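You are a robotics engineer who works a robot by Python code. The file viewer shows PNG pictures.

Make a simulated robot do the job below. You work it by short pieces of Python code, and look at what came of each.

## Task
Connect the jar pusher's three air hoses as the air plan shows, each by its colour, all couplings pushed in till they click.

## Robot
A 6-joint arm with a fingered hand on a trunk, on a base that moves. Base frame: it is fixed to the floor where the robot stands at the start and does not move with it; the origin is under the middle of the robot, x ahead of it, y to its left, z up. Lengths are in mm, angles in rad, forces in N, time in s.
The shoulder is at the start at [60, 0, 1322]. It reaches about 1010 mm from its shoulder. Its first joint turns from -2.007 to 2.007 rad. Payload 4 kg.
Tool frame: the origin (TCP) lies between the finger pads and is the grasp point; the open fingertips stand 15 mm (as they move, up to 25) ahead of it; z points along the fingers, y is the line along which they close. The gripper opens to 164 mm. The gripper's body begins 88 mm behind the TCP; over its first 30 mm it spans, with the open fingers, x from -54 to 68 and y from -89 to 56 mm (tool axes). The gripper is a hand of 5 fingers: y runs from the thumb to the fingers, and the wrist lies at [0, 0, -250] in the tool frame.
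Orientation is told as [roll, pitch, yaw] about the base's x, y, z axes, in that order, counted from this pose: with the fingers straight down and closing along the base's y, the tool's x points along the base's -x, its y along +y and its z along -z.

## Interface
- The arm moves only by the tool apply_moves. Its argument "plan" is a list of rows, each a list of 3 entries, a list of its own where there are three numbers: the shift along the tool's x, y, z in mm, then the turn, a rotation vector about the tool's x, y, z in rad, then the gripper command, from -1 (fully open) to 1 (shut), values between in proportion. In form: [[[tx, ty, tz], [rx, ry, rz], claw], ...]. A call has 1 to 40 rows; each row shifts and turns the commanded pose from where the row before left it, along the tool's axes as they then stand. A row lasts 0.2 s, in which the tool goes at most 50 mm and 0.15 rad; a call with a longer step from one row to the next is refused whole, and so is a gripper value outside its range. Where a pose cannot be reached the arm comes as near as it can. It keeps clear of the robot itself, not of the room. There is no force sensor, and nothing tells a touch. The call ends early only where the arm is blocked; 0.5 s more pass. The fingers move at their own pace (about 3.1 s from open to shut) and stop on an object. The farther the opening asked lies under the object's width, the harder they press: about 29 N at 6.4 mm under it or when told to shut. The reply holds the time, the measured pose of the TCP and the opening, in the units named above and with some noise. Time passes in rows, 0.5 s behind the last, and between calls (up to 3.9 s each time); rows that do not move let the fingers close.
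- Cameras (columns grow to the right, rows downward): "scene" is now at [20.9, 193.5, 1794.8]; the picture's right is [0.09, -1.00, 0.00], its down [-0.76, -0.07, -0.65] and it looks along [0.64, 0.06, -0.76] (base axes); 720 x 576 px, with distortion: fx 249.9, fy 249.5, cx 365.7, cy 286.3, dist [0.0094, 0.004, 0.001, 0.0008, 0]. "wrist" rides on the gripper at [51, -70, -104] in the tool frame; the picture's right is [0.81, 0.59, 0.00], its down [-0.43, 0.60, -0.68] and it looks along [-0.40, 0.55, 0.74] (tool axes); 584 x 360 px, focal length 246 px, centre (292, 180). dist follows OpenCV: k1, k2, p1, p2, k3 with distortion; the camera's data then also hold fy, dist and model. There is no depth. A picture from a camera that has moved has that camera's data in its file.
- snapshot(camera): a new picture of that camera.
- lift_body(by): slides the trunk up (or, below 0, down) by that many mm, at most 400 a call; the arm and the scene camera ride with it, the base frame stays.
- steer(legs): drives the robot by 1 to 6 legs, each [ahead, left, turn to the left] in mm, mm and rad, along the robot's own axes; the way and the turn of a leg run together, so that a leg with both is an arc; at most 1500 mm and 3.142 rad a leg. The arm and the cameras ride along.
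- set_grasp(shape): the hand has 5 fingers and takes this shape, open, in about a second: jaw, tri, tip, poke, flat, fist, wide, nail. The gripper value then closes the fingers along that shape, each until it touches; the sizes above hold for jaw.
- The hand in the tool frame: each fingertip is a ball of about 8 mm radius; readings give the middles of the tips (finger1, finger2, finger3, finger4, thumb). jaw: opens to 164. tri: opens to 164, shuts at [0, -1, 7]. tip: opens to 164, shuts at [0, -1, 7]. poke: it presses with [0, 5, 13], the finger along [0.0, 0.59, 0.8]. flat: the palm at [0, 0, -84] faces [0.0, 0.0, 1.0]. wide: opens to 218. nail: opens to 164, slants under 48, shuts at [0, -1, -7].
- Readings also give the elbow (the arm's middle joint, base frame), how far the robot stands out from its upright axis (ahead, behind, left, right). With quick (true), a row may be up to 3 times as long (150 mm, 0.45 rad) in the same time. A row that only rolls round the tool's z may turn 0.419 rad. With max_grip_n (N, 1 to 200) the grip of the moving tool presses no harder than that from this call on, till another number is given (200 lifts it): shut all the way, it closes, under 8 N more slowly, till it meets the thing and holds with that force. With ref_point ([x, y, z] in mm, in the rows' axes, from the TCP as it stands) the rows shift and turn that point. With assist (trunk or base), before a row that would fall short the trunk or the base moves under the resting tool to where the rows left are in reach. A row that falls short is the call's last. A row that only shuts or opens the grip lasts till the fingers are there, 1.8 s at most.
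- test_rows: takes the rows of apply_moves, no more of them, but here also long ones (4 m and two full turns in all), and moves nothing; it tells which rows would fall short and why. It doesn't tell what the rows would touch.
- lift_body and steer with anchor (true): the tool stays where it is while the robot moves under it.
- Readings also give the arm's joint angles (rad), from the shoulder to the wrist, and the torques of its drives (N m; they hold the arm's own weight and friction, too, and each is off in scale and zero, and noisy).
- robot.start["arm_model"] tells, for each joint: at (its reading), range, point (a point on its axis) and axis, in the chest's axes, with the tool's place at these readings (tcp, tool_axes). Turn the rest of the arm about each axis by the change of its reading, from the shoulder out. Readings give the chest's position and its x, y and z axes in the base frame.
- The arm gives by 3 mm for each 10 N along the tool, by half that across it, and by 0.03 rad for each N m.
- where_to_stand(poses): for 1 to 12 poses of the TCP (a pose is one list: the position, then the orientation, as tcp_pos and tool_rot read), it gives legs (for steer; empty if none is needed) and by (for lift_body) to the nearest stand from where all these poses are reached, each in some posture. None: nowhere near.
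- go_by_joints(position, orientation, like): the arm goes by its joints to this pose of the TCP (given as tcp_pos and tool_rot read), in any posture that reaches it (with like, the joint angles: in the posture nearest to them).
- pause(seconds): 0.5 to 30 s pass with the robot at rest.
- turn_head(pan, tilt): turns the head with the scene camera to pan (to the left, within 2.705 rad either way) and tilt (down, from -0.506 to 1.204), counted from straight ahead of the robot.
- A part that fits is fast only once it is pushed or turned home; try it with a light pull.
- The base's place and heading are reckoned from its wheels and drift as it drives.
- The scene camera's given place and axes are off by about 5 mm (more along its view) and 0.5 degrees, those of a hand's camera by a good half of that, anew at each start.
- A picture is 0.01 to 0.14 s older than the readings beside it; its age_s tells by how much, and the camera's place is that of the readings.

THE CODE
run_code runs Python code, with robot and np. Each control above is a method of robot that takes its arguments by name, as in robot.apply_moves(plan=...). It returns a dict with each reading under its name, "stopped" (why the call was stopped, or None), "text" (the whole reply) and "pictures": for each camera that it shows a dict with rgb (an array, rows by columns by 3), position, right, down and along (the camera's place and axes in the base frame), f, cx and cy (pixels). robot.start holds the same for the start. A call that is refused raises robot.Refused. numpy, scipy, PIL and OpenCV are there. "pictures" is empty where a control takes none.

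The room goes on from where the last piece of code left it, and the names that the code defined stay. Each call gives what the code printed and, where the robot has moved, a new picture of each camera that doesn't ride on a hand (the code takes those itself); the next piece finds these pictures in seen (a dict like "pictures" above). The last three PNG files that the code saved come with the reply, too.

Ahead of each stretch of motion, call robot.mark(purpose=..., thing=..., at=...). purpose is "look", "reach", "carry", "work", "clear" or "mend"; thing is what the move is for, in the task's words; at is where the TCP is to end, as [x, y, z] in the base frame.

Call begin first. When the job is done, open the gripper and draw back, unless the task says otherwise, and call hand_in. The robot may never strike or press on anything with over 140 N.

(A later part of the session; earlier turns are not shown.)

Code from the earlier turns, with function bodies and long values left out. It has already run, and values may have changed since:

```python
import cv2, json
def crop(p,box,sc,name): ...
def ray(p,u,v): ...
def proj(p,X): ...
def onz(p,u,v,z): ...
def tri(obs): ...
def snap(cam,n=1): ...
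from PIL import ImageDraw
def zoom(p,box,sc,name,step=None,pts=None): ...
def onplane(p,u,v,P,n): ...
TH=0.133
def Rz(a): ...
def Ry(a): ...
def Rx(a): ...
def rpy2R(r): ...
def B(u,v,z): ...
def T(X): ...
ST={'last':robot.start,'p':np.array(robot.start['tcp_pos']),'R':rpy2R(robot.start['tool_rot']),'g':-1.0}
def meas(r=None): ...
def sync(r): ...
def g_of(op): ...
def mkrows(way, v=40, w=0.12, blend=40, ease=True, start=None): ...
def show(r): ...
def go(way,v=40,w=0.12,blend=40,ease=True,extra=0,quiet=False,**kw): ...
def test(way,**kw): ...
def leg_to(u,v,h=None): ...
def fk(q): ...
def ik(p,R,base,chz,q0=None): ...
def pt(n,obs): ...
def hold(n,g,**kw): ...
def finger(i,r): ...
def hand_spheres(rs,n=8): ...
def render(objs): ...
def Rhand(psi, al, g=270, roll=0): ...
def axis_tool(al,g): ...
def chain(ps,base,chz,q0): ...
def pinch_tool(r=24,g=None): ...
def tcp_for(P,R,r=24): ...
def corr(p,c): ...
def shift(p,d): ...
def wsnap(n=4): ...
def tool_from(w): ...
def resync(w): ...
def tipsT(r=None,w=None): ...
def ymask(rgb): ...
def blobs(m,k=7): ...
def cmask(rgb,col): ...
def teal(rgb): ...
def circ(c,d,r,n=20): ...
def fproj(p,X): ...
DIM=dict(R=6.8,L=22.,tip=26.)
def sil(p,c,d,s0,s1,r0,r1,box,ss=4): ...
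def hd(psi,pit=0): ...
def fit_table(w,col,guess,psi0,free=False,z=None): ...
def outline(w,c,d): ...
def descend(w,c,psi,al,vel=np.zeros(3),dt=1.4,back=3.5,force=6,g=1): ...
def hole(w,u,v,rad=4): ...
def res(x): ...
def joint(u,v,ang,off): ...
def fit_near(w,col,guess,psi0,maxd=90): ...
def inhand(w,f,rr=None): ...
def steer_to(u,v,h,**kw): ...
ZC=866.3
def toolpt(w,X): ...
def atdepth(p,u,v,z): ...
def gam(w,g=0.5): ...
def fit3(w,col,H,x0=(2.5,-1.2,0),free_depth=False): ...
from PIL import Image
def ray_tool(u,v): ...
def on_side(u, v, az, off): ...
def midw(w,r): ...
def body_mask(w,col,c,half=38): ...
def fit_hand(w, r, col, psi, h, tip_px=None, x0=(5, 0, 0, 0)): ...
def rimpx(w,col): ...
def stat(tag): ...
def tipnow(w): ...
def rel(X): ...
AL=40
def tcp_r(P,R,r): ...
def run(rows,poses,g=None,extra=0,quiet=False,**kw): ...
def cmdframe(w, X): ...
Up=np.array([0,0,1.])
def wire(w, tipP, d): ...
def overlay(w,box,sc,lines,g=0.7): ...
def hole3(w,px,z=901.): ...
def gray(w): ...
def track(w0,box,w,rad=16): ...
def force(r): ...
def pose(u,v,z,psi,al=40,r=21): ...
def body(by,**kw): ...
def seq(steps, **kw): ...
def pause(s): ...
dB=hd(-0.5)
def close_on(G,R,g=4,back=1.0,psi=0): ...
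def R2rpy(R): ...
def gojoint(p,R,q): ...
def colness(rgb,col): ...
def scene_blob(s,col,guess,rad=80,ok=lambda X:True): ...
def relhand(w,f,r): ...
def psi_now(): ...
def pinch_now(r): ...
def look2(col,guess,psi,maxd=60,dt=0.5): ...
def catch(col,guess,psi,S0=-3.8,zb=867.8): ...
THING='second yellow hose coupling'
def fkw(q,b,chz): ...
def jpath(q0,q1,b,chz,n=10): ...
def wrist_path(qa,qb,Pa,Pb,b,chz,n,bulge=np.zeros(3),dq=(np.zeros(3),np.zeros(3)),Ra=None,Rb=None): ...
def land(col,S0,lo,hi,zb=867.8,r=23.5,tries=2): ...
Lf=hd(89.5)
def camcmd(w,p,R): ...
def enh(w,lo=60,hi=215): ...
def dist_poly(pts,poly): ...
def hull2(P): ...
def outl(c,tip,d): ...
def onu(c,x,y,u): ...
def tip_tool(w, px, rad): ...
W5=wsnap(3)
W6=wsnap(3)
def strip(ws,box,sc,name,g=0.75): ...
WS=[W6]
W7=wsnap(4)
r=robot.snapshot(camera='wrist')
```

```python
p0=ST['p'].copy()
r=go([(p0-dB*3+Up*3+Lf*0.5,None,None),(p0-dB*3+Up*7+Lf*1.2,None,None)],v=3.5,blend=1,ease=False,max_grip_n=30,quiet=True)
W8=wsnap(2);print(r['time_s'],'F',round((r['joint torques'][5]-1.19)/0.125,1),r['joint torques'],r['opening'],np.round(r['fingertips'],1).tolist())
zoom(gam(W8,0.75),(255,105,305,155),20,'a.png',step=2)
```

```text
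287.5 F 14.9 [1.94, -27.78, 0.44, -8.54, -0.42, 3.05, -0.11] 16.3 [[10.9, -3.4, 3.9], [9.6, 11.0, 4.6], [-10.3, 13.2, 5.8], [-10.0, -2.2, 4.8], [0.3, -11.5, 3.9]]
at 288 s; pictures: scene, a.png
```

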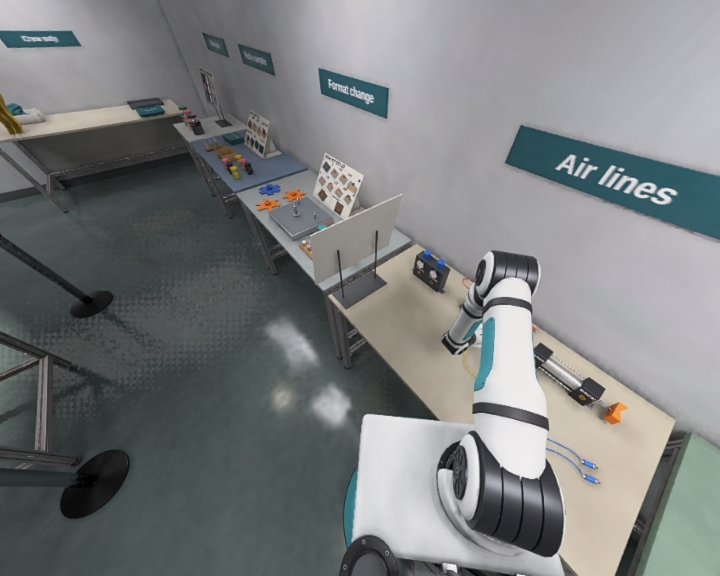

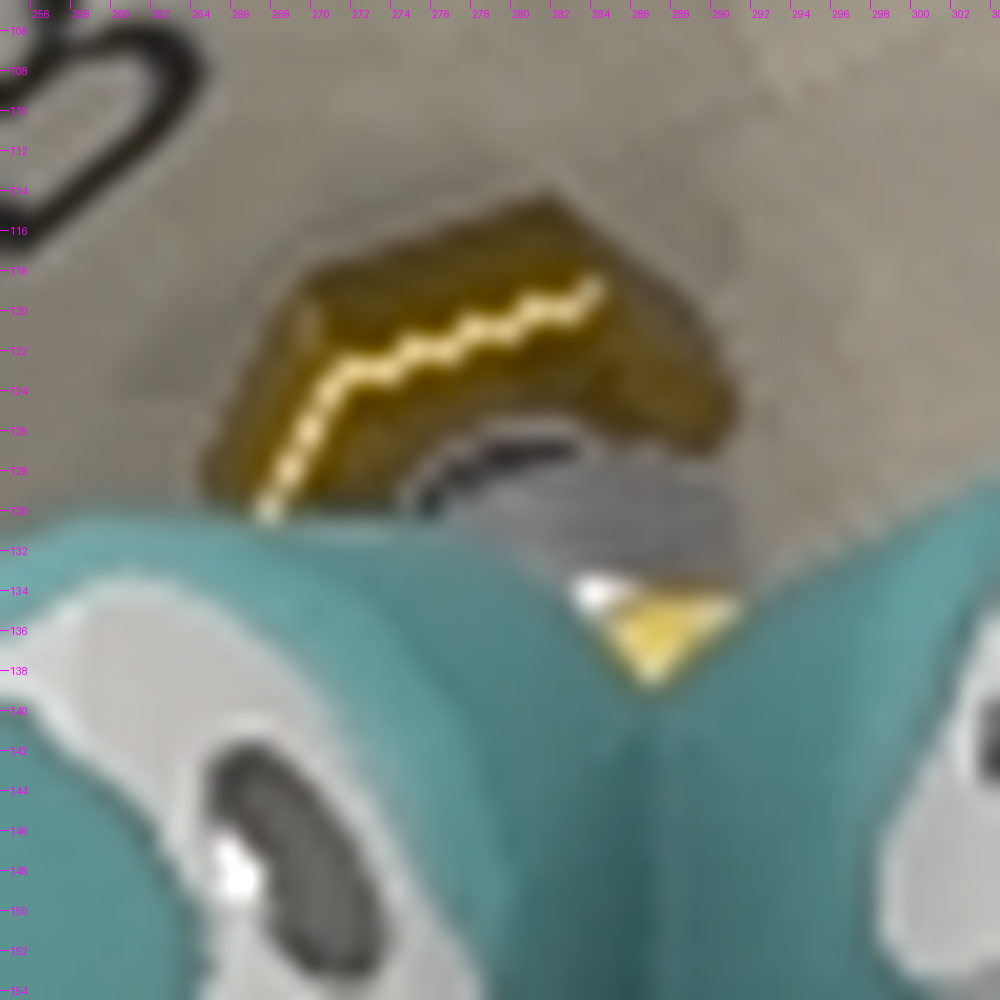

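```python
WS=[W8];Fs=[]
for i in range(4):
    r=go([(ST['p']+dB*3.5+Up*1.0,None,None)],v=4,ease=False,max_grip_n=30,quiet=True)
    WS.append(wsnap(1));F=(r['joint torques'][5]-1.19)/0.125;print(r['time_s'],'F',round(F,1),r['joint torques'],r['opening'],np.round(r['fingertips'],1).tolist())
    if F>36 or (Fs and F<Fs[-1]-1): break
    Fs.append(F)
strip(WS,(262,110,302,180),7,'a.png')
```

```text
290.5 F 13.7 [2.34, -26.52, 0.53, -8.82, -0.44, 2.9, -0.09] 16.3 [[10.9, -3.4, 3.9], [9.6, 11.0, 4.6], [-10.3, 13.2, 5.8], [-10.0, -2.2, 4.8], [0.3, -11.5, 3.9]]
291.2 F 19.4 [3.61, -29.46, 0.22, -10.3, -0.32, 3.61, -0.1] 16.3 [[10.9, -3.4, 3.9], [9.6, 11.0, 4.6], [-10.3, 13.2, 5.8], [-10.0, -2.2, 4.8], [0.3, -11.5, 3.9]]
291.8 F 25.4 [5.1, -31.75, 0.39, -12.99, -0.54, 4.37, -0.13] 16.4 [[10.9, -3.4, 3.9], [9.7, 12.0, 5.2], [-9.7, 14.3, 6.0], [-10.0, -2.2, 4.8], [0.3, -11.5, 3.9]]
292.6 F 31.8 [6.54, -33.53, 0.36, -15.93, -0.53, 5.17, -0.1] 16.9 [[10.9, -3.4, 3.9], [9.1, 12.3, 4.6], [-9.7, 14.3, 6.0], [-10.0, -2.2, 4.8], [0.3, -11.5, 3.9]]
at 293 s; pictures: scene, a.png
```

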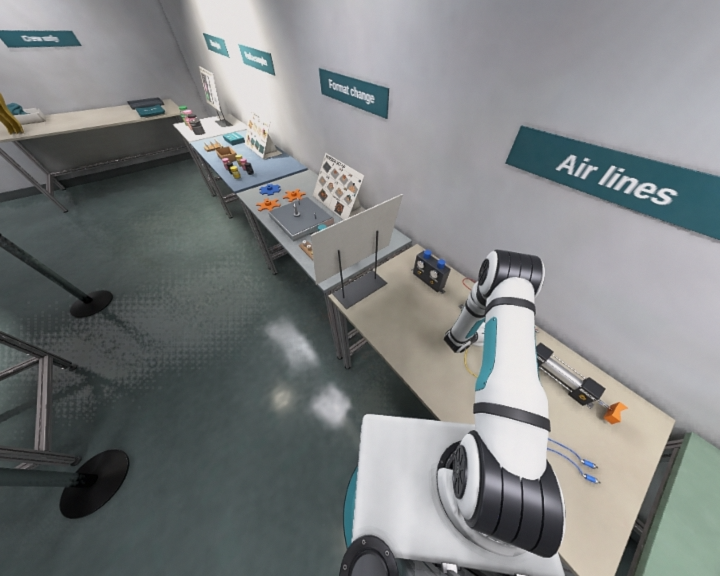

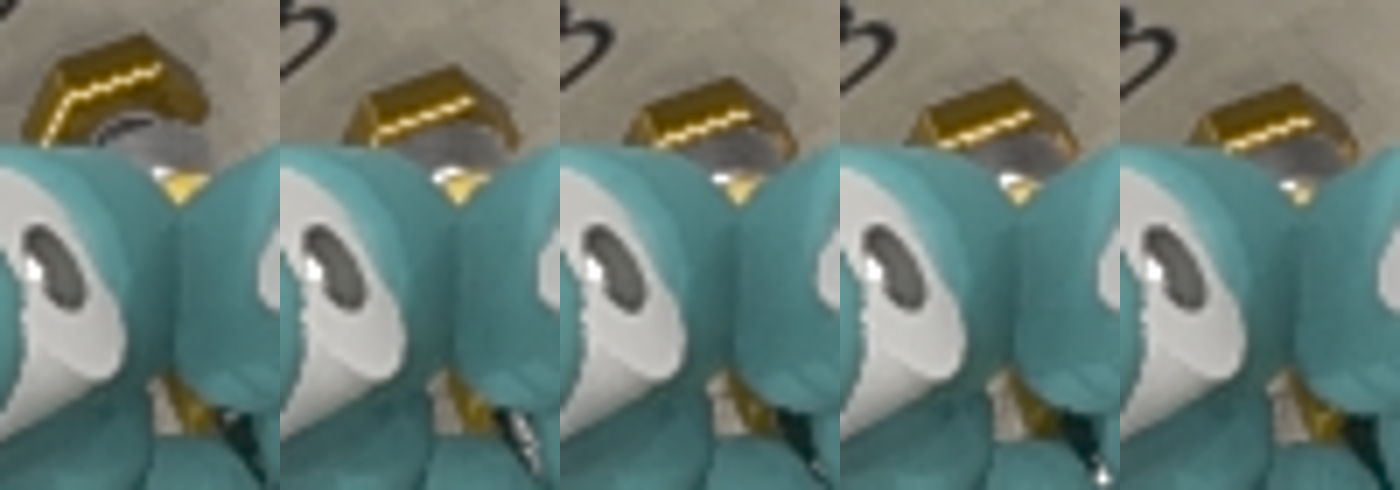

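```python
p0=ST['p'].copy()
robot.mark(purpose='work',thing=THING,at=(p0-dB*22-Up*6).tolist())
r=go([(p0-dB*16-Up*4.5,None,None),(p0-dB*22-Up*6,None,None)],v=8,blend=2,max_grip_n=30,quiet=True)
W9=wsnap(2);print(r['time_s'],'F',round((r['joint torques'][5]-1.19)/0.125,1),r['joint torques'],r['opening'],np.round(r['fingertips'],1).tolist())
strip([WS[-1],W9],(255,100,305,180),10,'a.png')
```

```text
294.4 F -1.8 [-1.1, -21.75, 0.2, -3.58, 0.07, 0.97, -0.14] 13.5 [[12.3, -3.9, 5.9], [8.2, 10.7, 5.1], [-9.0, 10.6, 4.4], [-12.1, -3.8, 6.3], [0.1, -13.0, 6.6]]
at 294 s; pictures: scene, a.png
```

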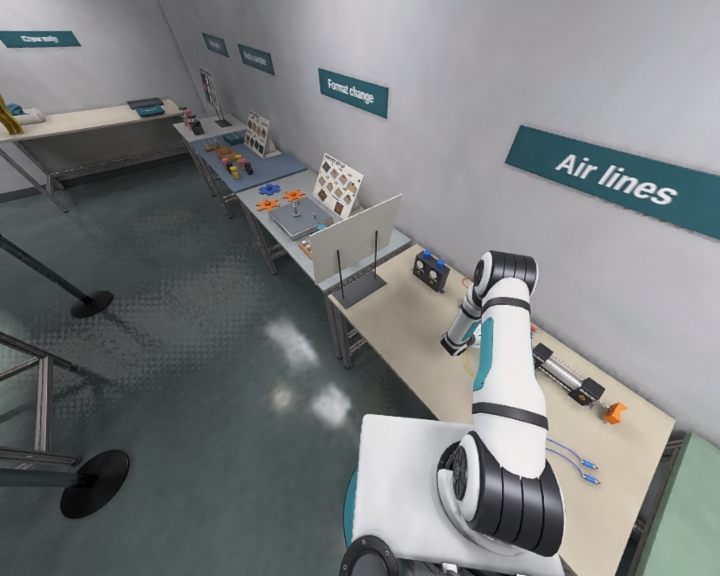

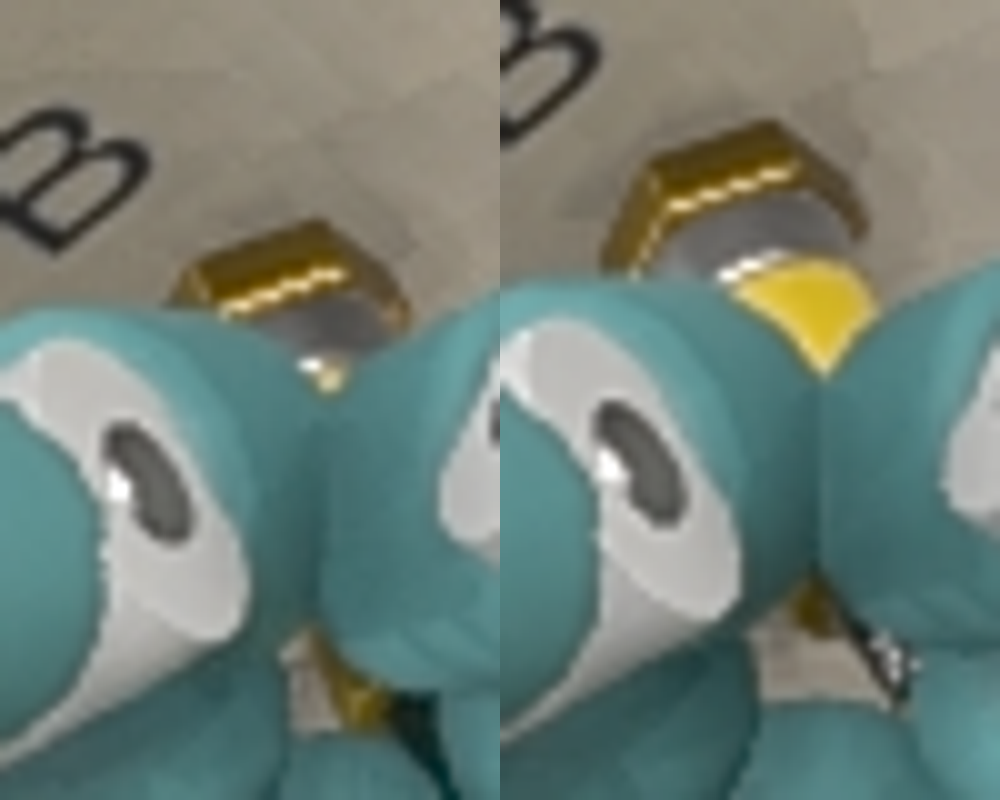

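```python
S=snap('scene',6)
zoom(S,(400,230,700,530),3.6,'a.png')
s0=robot.start['pictures']['scene']
zoom(s0,(180,100,560,340),3.2,'b.png')
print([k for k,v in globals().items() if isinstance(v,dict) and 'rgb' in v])
print(ST['last'].keys())
```

```text
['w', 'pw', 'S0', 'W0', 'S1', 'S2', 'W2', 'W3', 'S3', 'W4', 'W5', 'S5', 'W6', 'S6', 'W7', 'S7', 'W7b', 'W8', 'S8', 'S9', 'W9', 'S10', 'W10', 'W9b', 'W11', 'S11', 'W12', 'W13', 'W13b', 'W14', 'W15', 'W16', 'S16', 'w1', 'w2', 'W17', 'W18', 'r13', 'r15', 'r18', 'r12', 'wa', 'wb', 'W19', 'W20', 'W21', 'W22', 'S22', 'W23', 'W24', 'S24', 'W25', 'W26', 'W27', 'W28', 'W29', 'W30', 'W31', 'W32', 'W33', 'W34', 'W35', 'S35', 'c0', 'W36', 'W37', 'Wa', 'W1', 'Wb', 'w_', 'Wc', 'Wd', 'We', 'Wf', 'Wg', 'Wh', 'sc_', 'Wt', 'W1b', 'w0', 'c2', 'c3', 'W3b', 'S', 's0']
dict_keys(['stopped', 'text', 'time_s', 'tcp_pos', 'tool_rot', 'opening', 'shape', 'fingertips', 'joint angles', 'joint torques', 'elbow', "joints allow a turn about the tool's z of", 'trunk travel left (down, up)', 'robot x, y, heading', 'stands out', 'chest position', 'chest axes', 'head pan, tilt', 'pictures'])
at 294 s; pictures: a.png, b.png
```

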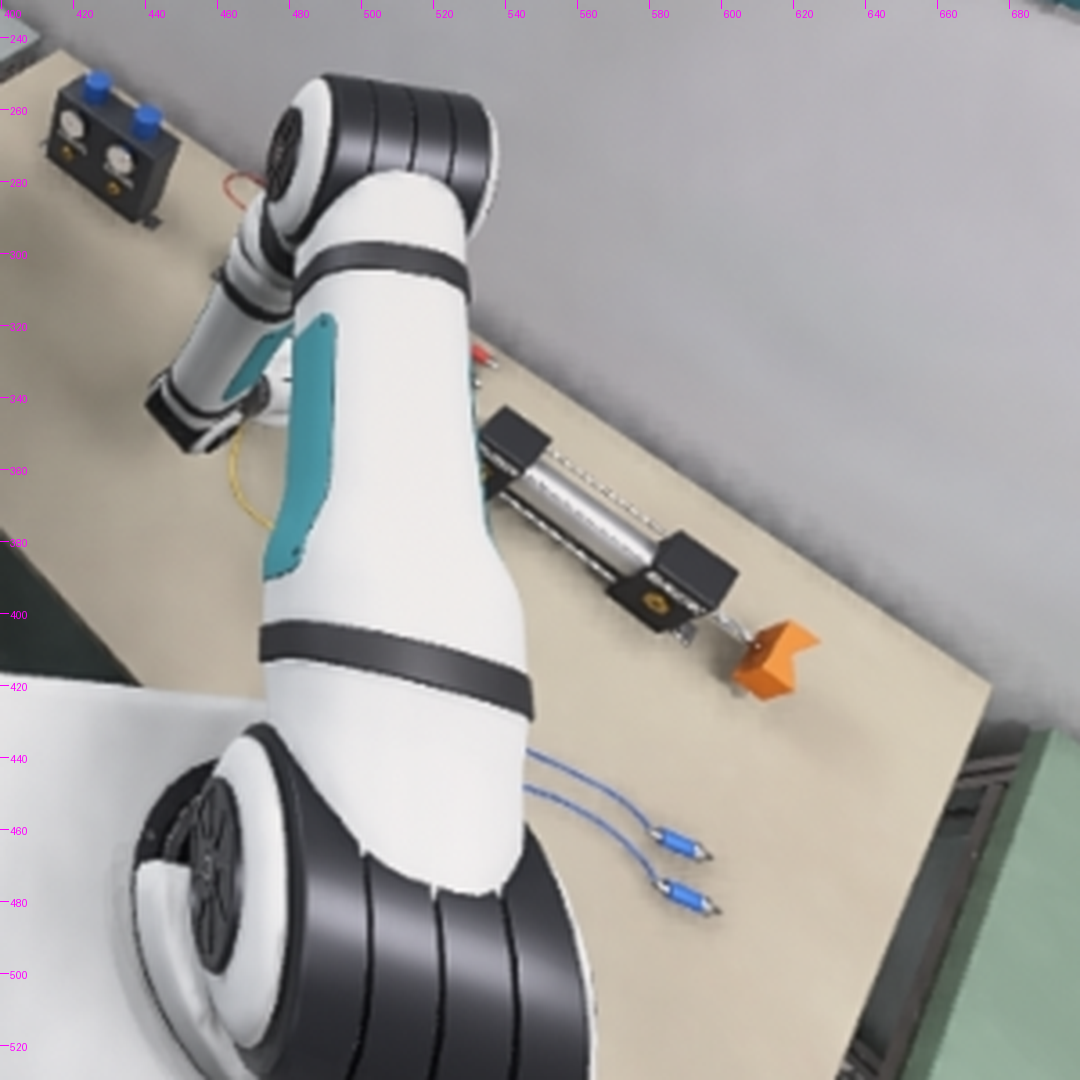

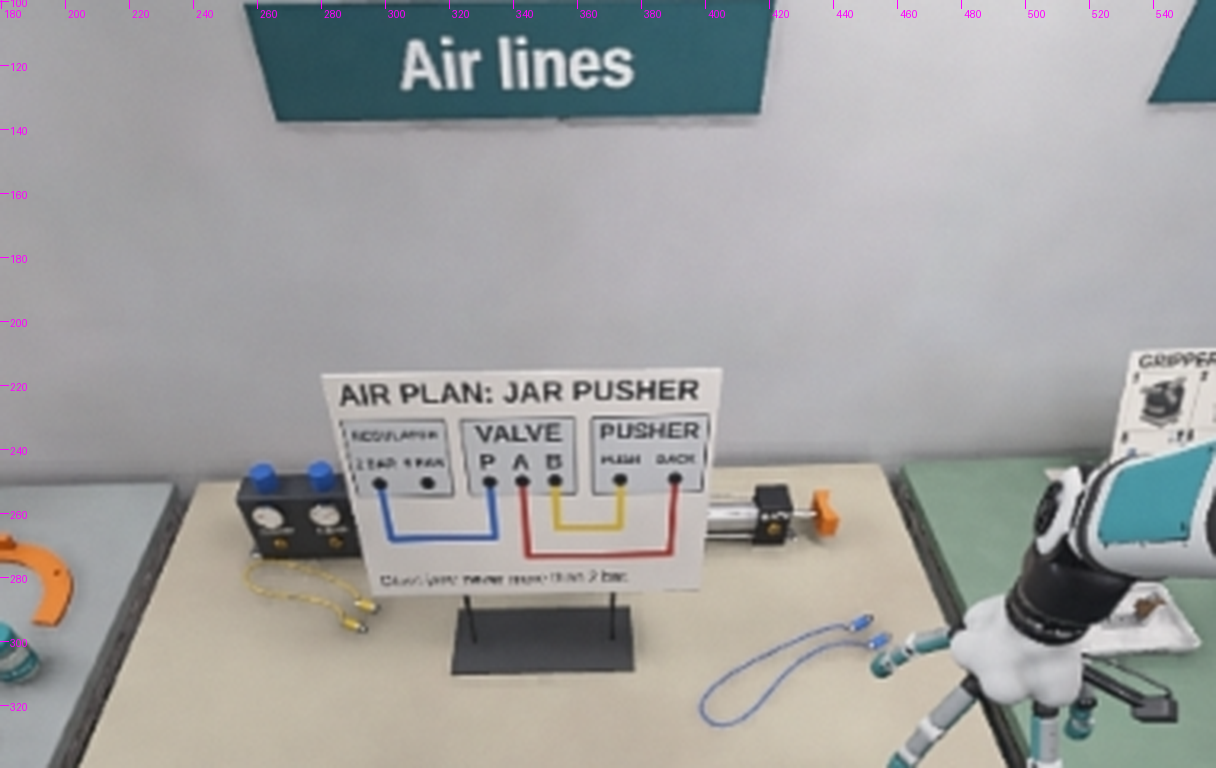

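```python
def topview(s,z=863,box=(480,1150,-380,850),sc=0.6):
    us=np.arange(box[1],box[0],-1/sc);vs=np.arange(box[3],box[2],-1/sc)
    U,V=np.meshgrid(us,vs,indexing='ij');X=np.stack([U,V,np.full_like(U,z)],-1).reshape(-1,3)@Rz(TH).T
    uv=proj(s,X).reshape(len(us),len(vs),2).astype(np.float32);front=((X-s['position'])@s['along']).reshape(U.shape)>50
    im=cv2.remap(s['rgb'],uv[...,0],uv[...,1],cv2.INTER_CUBIC);im[~front]=0
    im=Image.fromarray(im);d=ImageDraw.Draw(im)
    for u in range(-(-box[0]//100)*100,box[1],100): y=(box[1]-u)*sc;d.line([0,y,8,y],fill=(255,0,255));d.text((10,y-5),str(u),fill=(255,0,255))
    for v in range(-(-box[2]//100)*100,box[3],100): x=(box[3]-v)*sc;d.line([x,0,x,8],fill=(255,0,255));d.text((x+2,8),str(v),fill=(255,0,255))
    return np.array(im)
L=[globals()[k] for k in ['S3','S9','S16','S22','S24','S35','sc_','S']]
print([l['rgb'].shape for l in L])
tv=[topview(l) for l in L]
Image.fromarray(np.vstack([np.hstack(tv[0:2]),np.hstack(tv[2:4])])).save('a.png')
Image.fromarray(np.vstack([np.hstack(tv[4:6]),np.hstack(tv[6:8])])).save('b.png')
```

```text
[(576, 720, 3), (576, 720, 3), (576, 720, 3), (576, 720, 3), (576, 720, 3), (576, 720, 3), (576, 720, 3), (576, 720, 3)]
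at 294 s; pictures: a.png, b.png
```

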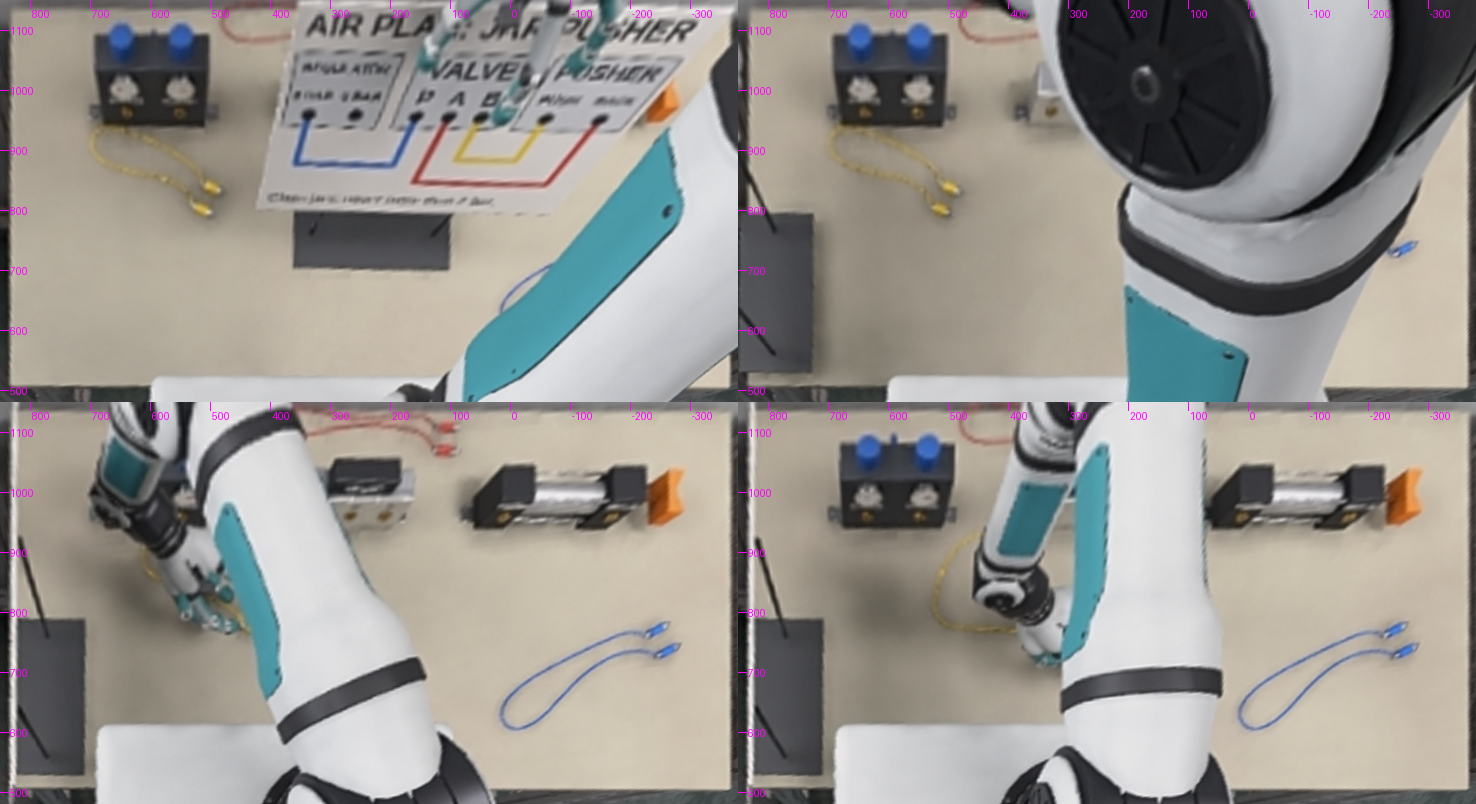

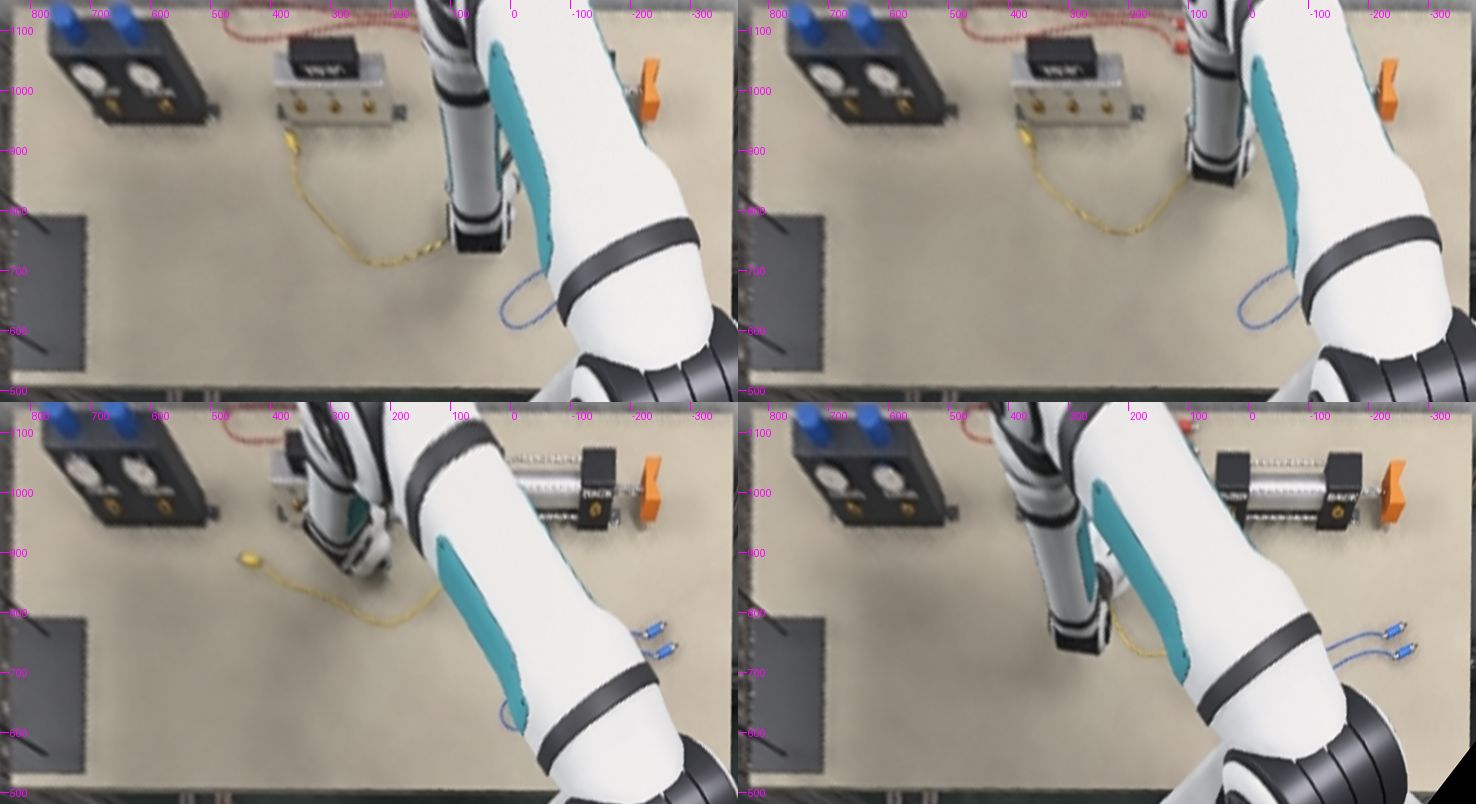

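```python
import linecache
ks=[k for k in linecache.cache if k.startswith('code')]
ks.sort(key=lambda k:int(k[4:]))
print(ks[-30:])
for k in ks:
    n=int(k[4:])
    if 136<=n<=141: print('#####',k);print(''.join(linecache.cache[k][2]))
```

```text
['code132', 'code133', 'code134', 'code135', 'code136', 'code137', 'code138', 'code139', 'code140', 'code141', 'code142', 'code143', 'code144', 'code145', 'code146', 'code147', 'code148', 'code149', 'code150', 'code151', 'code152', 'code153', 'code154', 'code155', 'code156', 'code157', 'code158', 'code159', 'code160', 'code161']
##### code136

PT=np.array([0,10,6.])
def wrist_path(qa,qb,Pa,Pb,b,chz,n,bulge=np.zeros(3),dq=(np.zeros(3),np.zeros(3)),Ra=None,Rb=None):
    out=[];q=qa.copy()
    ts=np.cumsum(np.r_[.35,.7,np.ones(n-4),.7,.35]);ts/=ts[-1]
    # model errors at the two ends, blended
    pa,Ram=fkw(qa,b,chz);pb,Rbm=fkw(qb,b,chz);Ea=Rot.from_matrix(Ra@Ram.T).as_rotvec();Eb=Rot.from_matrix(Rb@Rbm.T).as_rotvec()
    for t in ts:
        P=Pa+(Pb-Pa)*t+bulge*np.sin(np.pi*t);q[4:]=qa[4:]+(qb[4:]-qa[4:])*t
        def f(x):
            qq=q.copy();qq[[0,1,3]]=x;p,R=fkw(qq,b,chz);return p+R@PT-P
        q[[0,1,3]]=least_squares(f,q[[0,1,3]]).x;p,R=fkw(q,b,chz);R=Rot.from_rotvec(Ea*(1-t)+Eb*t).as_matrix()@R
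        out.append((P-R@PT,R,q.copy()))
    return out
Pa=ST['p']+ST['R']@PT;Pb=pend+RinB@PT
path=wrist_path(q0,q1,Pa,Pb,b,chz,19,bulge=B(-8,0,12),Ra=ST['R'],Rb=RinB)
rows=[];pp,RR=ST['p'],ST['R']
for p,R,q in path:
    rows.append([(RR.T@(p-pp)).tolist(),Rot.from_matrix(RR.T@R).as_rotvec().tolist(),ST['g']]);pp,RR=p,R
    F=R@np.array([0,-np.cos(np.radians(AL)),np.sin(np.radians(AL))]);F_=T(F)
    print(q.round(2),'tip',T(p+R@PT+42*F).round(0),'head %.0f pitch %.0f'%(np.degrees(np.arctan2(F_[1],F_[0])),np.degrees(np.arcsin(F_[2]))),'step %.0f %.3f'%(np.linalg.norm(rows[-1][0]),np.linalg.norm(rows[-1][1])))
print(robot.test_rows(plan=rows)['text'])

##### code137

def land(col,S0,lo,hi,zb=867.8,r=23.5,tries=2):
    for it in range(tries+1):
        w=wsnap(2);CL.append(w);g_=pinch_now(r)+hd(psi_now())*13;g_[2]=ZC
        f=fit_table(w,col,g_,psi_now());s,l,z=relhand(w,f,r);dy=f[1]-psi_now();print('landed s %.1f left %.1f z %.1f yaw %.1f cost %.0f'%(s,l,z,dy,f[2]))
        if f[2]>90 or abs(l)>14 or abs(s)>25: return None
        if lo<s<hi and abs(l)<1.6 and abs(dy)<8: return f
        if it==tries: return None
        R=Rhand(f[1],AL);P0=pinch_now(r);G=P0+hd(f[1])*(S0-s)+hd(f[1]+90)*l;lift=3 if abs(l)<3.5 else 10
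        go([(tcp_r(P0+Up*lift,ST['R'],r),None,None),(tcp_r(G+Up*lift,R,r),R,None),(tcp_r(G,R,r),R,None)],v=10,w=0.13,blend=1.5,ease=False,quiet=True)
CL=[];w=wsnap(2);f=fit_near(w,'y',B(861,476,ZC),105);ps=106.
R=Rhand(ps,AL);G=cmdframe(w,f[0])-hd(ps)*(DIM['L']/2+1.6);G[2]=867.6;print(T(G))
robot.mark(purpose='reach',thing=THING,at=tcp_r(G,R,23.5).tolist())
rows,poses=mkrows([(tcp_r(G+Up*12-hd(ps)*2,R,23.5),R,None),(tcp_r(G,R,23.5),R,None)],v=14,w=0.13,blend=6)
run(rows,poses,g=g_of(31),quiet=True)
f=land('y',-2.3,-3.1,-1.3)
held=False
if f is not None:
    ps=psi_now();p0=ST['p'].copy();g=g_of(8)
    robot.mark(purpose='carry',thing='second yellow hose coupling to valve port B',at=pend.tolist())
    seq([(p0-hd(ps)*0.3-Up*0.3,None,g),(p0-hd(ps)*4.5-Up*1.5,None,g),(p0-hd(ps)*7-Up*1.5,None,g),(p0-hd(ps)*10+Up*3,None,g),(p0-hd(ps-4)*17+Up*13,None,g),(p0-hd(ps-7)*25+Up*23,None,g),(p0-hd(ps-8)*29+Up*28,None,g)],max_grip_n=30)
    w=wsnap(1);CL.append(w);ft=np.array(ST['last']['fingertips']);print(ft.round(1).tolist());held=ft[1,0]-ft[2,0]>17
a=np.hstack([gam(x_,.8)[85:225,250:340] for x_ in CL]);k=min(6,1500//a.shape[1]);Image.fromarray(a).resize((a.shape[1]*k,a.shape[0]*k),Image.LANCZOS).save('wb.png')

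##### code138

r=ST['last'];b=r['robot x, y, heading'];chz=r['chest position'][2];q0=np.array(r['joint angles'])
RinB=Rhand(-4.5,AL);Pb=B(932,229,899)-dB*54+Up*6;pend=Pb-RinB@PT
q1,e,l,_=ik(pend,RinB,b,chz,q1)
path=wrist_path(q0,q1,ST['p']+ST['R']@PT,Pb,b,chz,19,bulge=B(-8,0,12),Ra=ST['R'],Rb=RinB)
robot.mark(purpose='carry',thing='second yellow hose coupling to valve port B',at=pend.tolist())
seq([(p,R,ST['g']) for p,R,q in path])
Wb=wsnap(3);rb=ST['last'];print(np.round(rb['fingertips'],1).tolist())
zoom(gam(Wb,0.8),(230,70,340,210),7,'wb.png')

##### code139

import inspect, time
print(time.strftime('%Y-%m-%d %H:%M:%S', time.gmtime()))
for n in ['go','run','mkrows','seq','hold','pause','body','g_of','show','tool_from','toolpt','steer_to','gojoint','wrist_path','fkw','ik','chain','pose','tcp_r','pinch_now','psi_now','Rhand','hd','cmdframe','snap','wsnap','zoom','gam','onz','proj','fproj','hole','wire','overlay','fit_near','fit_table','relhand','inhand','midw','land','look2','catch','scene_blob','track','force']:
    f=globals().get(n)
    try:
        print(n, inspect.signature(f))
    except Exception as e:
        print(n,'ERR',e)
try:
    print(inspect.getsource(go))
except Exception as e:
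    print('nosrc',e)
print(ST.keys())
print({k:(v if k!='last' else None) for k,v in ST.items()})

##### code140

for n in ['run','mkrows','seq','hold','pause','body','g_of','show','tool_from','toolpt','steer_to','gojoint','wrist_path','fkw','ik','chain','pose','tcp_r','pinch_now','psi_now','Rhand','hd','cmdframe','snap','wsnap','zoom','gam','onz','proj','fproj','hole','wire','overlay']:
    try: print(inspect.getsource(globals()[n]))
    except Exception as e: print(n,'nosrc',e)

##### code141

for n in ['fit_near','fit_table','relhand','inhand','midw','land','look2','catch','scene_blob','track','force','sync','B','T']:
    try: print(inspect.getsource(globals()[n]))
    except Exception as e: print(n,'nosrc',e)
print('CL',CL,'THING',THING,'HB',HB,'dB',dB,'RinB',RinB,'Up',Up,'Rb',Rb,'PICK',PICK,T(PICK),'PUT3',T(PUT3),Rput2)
at 294 s; pictures: none, as the robot has not moved
```

```python
print(DIM,AL)
for px in [(588.5,464),(590.5,478.5),(596,467.3),(598,482.3),(582,461),(584,475.5)]: print(px,T(onz(S,*px,ZC)).round(1))
b=ST['last']['robot x, y, heading'];chz=ST['last']['chest position'][2]
for ps in (-55,-60,-65):
    p,R=pose(782-12*np.cos(np.radians(ps)),-245-12*np.sin(np.radians(ps)),867.6,ps,40,23.5)
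    print(ps,ik(p,R,b,chz)[:3])
```

```text
{'R': 6.6, 'L': 21.3, 'tip': 25.8} 40
(588.5, 464) [ 768.2 -242.2  866.3]
(590.5, 478.5) [ 734.2 -259.7  866.3]
(596, 467.3) [ 777.  -259.4  866.3]
(598, 482.3) [ 741.8 -276.7  866.3]
(582, 461) [ 760.8 -226.8  866.3]
(584, 475.5) [ 726.9 -245.   866.3]
-55 (array([ 1.13,  1.09,  0.  ,  2.05, -2.52,  0.7 , -0.  ]), 0.0, 0.34)
-60 (array([ 1.1 ,  1.1 ,  0.  ,  2.03, -2.39,  0.68, -0.02]), 0.0, 0.47)
-65 (array([ 1.08,  1.1 ,  0.  ,  2.  , -2.25,  0.67, -0.05]), 0.0, 0.57)
at 294 s; pictures: none, as the robot has not moved
```

```python
THING='first blue hose coupling';CL=[]
p0=ST['p'].copy();g31=g_of(31)
ps=-62.;C1=B(773,-243,ZC)
Rl=Rhand(ps,AL);Pl=C1-hd(ps)*55;Pl[2]=903;pl=tcp_r(Pl,Rl,23.5)
robot.mark(purpose='clear',thing='second yellow hose coupling',at=(p0+Up*45-dB*12).tolist())
seq([(p0+Up*1,None,g31),(p0+Up*4,None,g31),(p0+Up*18-dB*3,None,g31),(p0+Up*45-dB*12,Rhand(-8,58),g31)],quiet=True)
Wy=wsnap(1)
robot.mark(purpose='reach',thing=THING,at=pl.tolist())
go([(B(835,170,990),Rhand(-16,52),None),(B(760,-130,960),Rhand(-55,42),None),(pl,Rl,None)],v=45,w=0.12,blend=40)
w=wsnap(3);Wl=w
f=fit_near(w,'b',C1,ps,30);print(T(f[0]),f[1:])
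f2=fit_near(w,'b',B(738,-260,ZC),ps,25);print(None if f2 is None else (T(f2[0]),f2[1:]))
zoom(gam(w,0.8),(120,0,460,240),4,'a.png');zoom(gam(Wy,0.8),(120,40,460,280),3,'b.png')
```

```text
t 299.9 stopped None | tcp(T) [ 753.59 -203.33  920.  ] rpy [-0.695, 0.003, 0.622] open 30.3 | err [ 1.69 -0.   -0.58] [0.001, 0.004, 0.0]
  q [1.021, 0.981, 0.0, 2.18, -2.304, 0.71, 0.019] tau [-0.72, -20.07, 0.34, -2.34, 0.19, 0.87, -0.14] base [299.6, 10.0, 0.926] chest z 1354.0
[ 762.78 -230.14  866.3 ] (np.float64(-69.07962366014974), np.float64(21.5), array([], dtype=float64))
(array([ 729.5 , -247.18,  866.3 ]), (np.float64(-63.13016549225146), np.float64(79.3), array([], dtype=float64)))
at 300 s; pictures: scene, a.png, b.png
```

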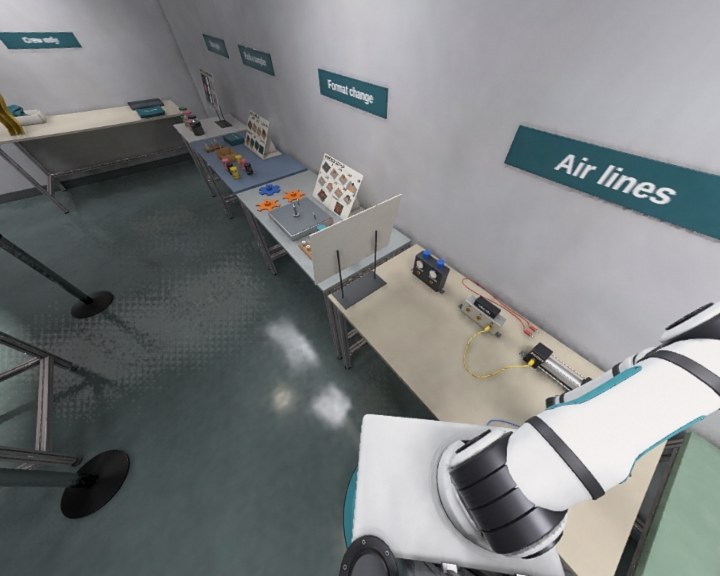

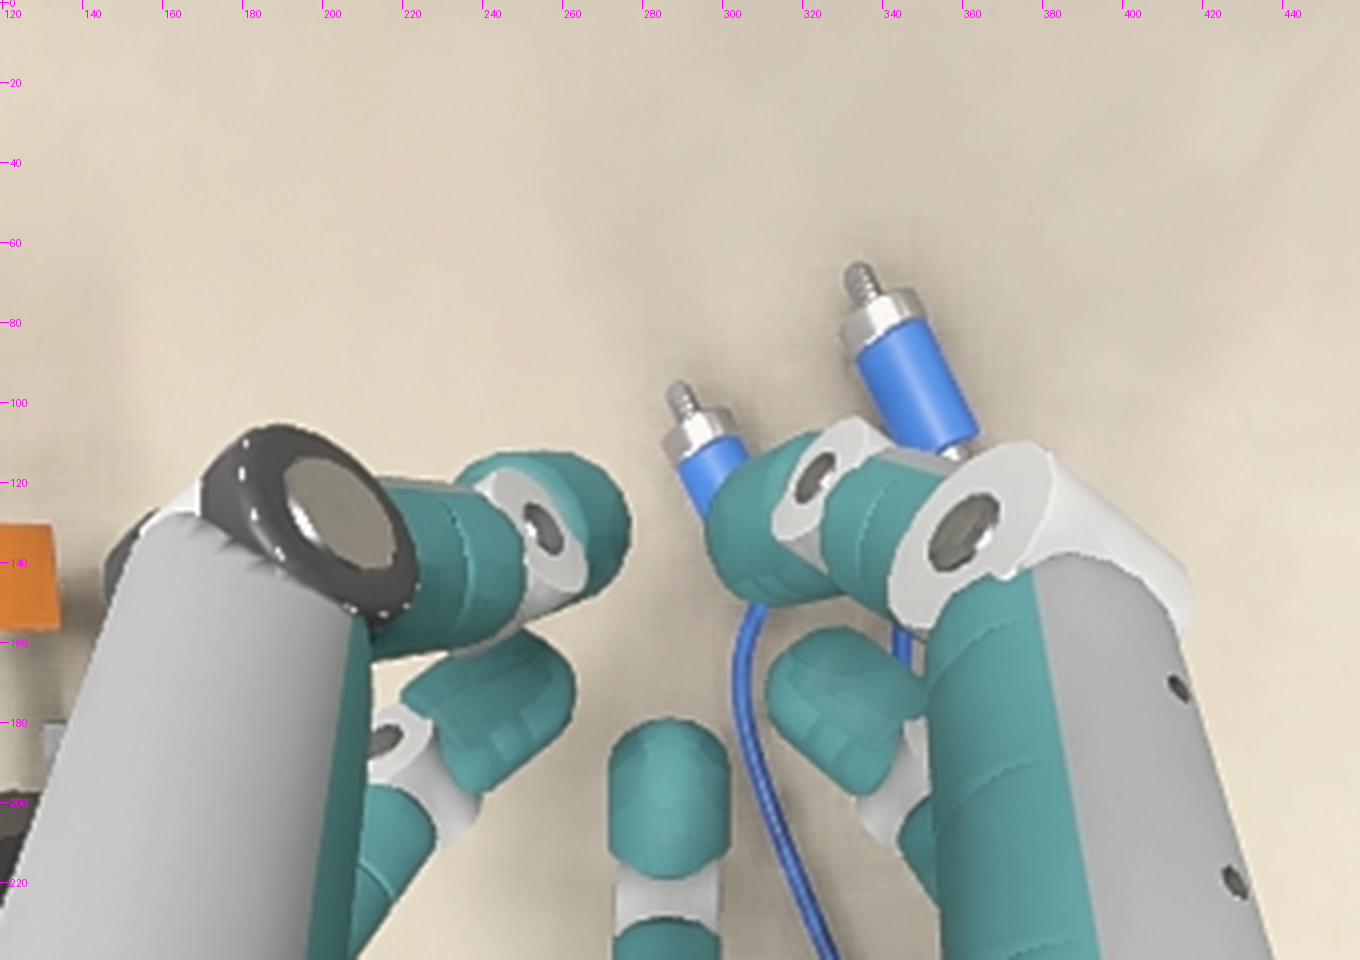

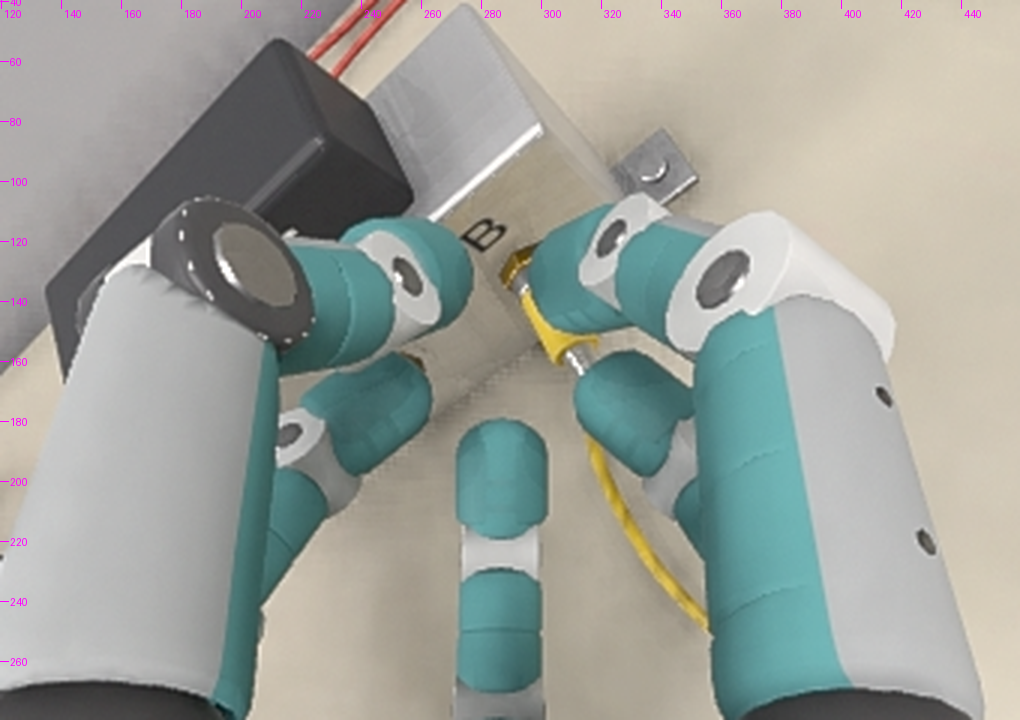

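```python
w=Wl
for n,px in dict(t1=(289.3,97.8),t2=(334,68.3),r2=(354.5,107)).items(): print(n,T(onz(w,*px,ZC)).round(1))
ims=[]
for c,ps_ in [(f[0],f[1]),(f[0],-63),(f2[0],f2[1])]:
    ims.append(overlay(w,(270,50,380,140),6,wire(w,c+hd(ps_)*25.8,hd(ps_))))
Image.fromarray(np.hstack(ims[:2])).save('a.png');Image.fromarray(ims[2]).save('b.png')
zoom(gam(w,0.9),(275,85,320,135),18,'c.png',step=2)
```

```text
t1 [ 773.4 -251.5  866.3]
t2 [ 740.1 -268.5  866.3]
r2 [ 725.7 -241.9  866.3]
at 300 s; pictures: a.png, b.png, c.png
```

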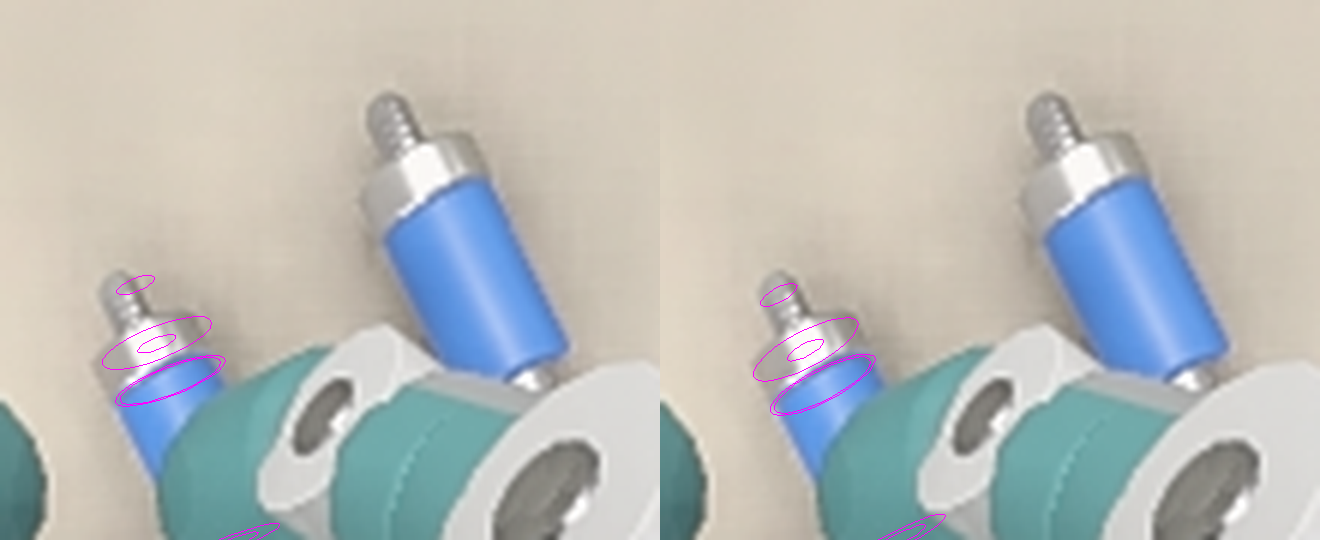

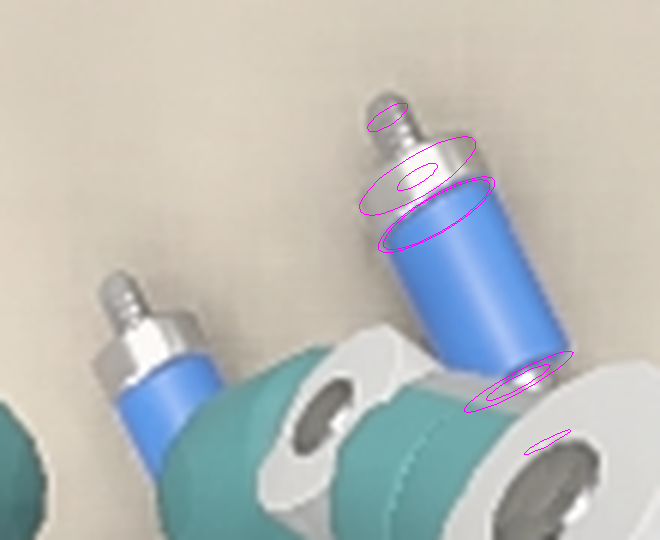

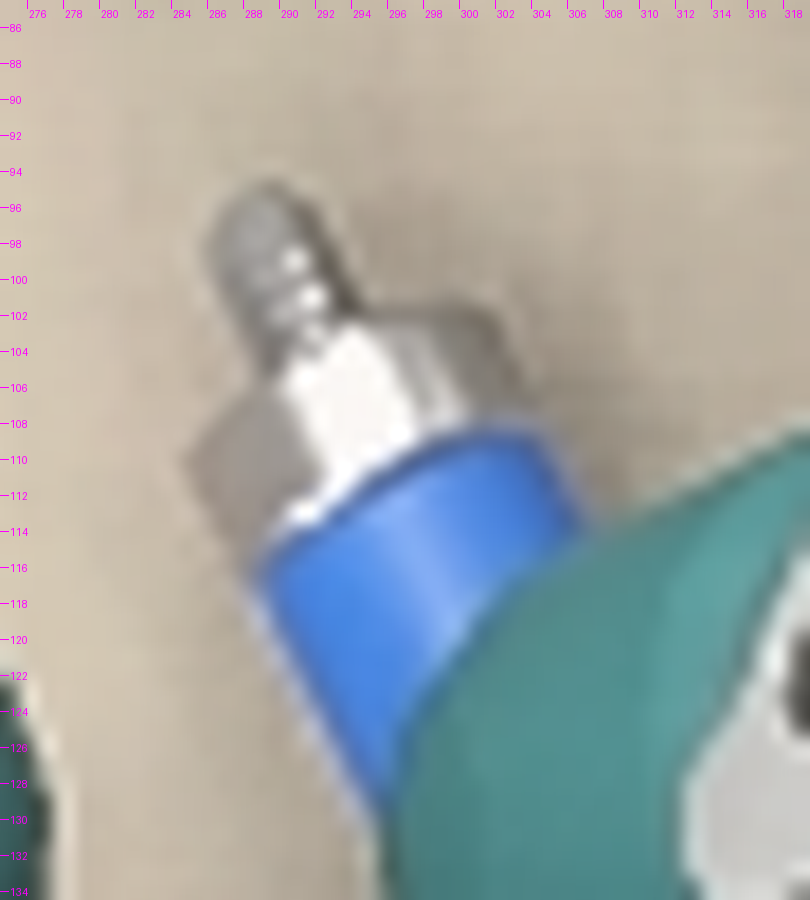

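```python
S2_=snap('scene',6)
zoom(S2_,(290,170,470,330),6,'a.png')
for z in (1030,1060,1090): print('wrist left edge',z,T(onz(S,439,342,z)).round(),T(onz(S,452,355,z)).round())
for n,px,zs in [('topnear',(309,235),(1304,)),('topfar',(402,195),(1304,)),('botnear',(314,281),(1000,1030,1060)),('botfar',(392,240),(1000,1030,1060)),('plat',(362,415),(1100,1200,1250,1300,1354)),('plat2',(345,560),(1200,1300,1354))]:
    print(n,[T(onz(S2_,*px,z)).round().tolist() for z in zs])
r=ST['last'];print(r['stands out'],r['chest position'],r['head pan, tilt'],T(S2_['position']))
rim=f[0]-hd(-63)*10.65
for px in [(309,152),(305,162),(304.5,175),(308,195),(317,220)]:
    X=onz(Wl,*px,864)-rim;print(px,round(X@hd(-63),1),round(X@hd(27),1))
```

```text
wrist left edge 1030 [ 641.  286. 1030.] [ 637.  227. 1030.]
wrist left edge 1060 [ 623.  280. 1060.] [ 619.  223. 1060.]
wrist left edge 1090 [ 606.  274. 1090.] [ 602.  219. 1090.]
topnear [[454.0, 760.0, 1304.0]]
topfar [[872.0, 744.0, 1304.0]]
botnear [[464.0, 835.0, 1000.0], [454.0, 810.0, 1030.0], [443.0, 784.0, 1060.0]]
botfar [[925.0, 823.0, 1000.0], [898.0, 797.0, 1030.0], [870.0, 772.0, 1060.0]]
plat [[276.0, 261.0, 1100.0], [262.0, 242.0, 1200.0], [255.0, 232.0, 1250.0], [248.0, 223.0, 1300.0], [241.0, 212.0, 1354.0]]
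plat2 [[101.0, 88.0, 1200.0], [113.0, 93.0, 1300.0], [120.0, 96.0, 1354.0]]
[309.0, 314.0, 311.0, 482.0] [299.2, 14.0, 1354.0] [0.091, 0.866] [ 176.09  122.43 1827.  ]
(309, 152) -7.9 4.8
(305, 162) -13.2 11.1
(304.5, 175) -21.9 16.0
(308, 195) -36.9 20.4
(317, 220) -57.3 22.6
at 300 s; pictures: a.png
```

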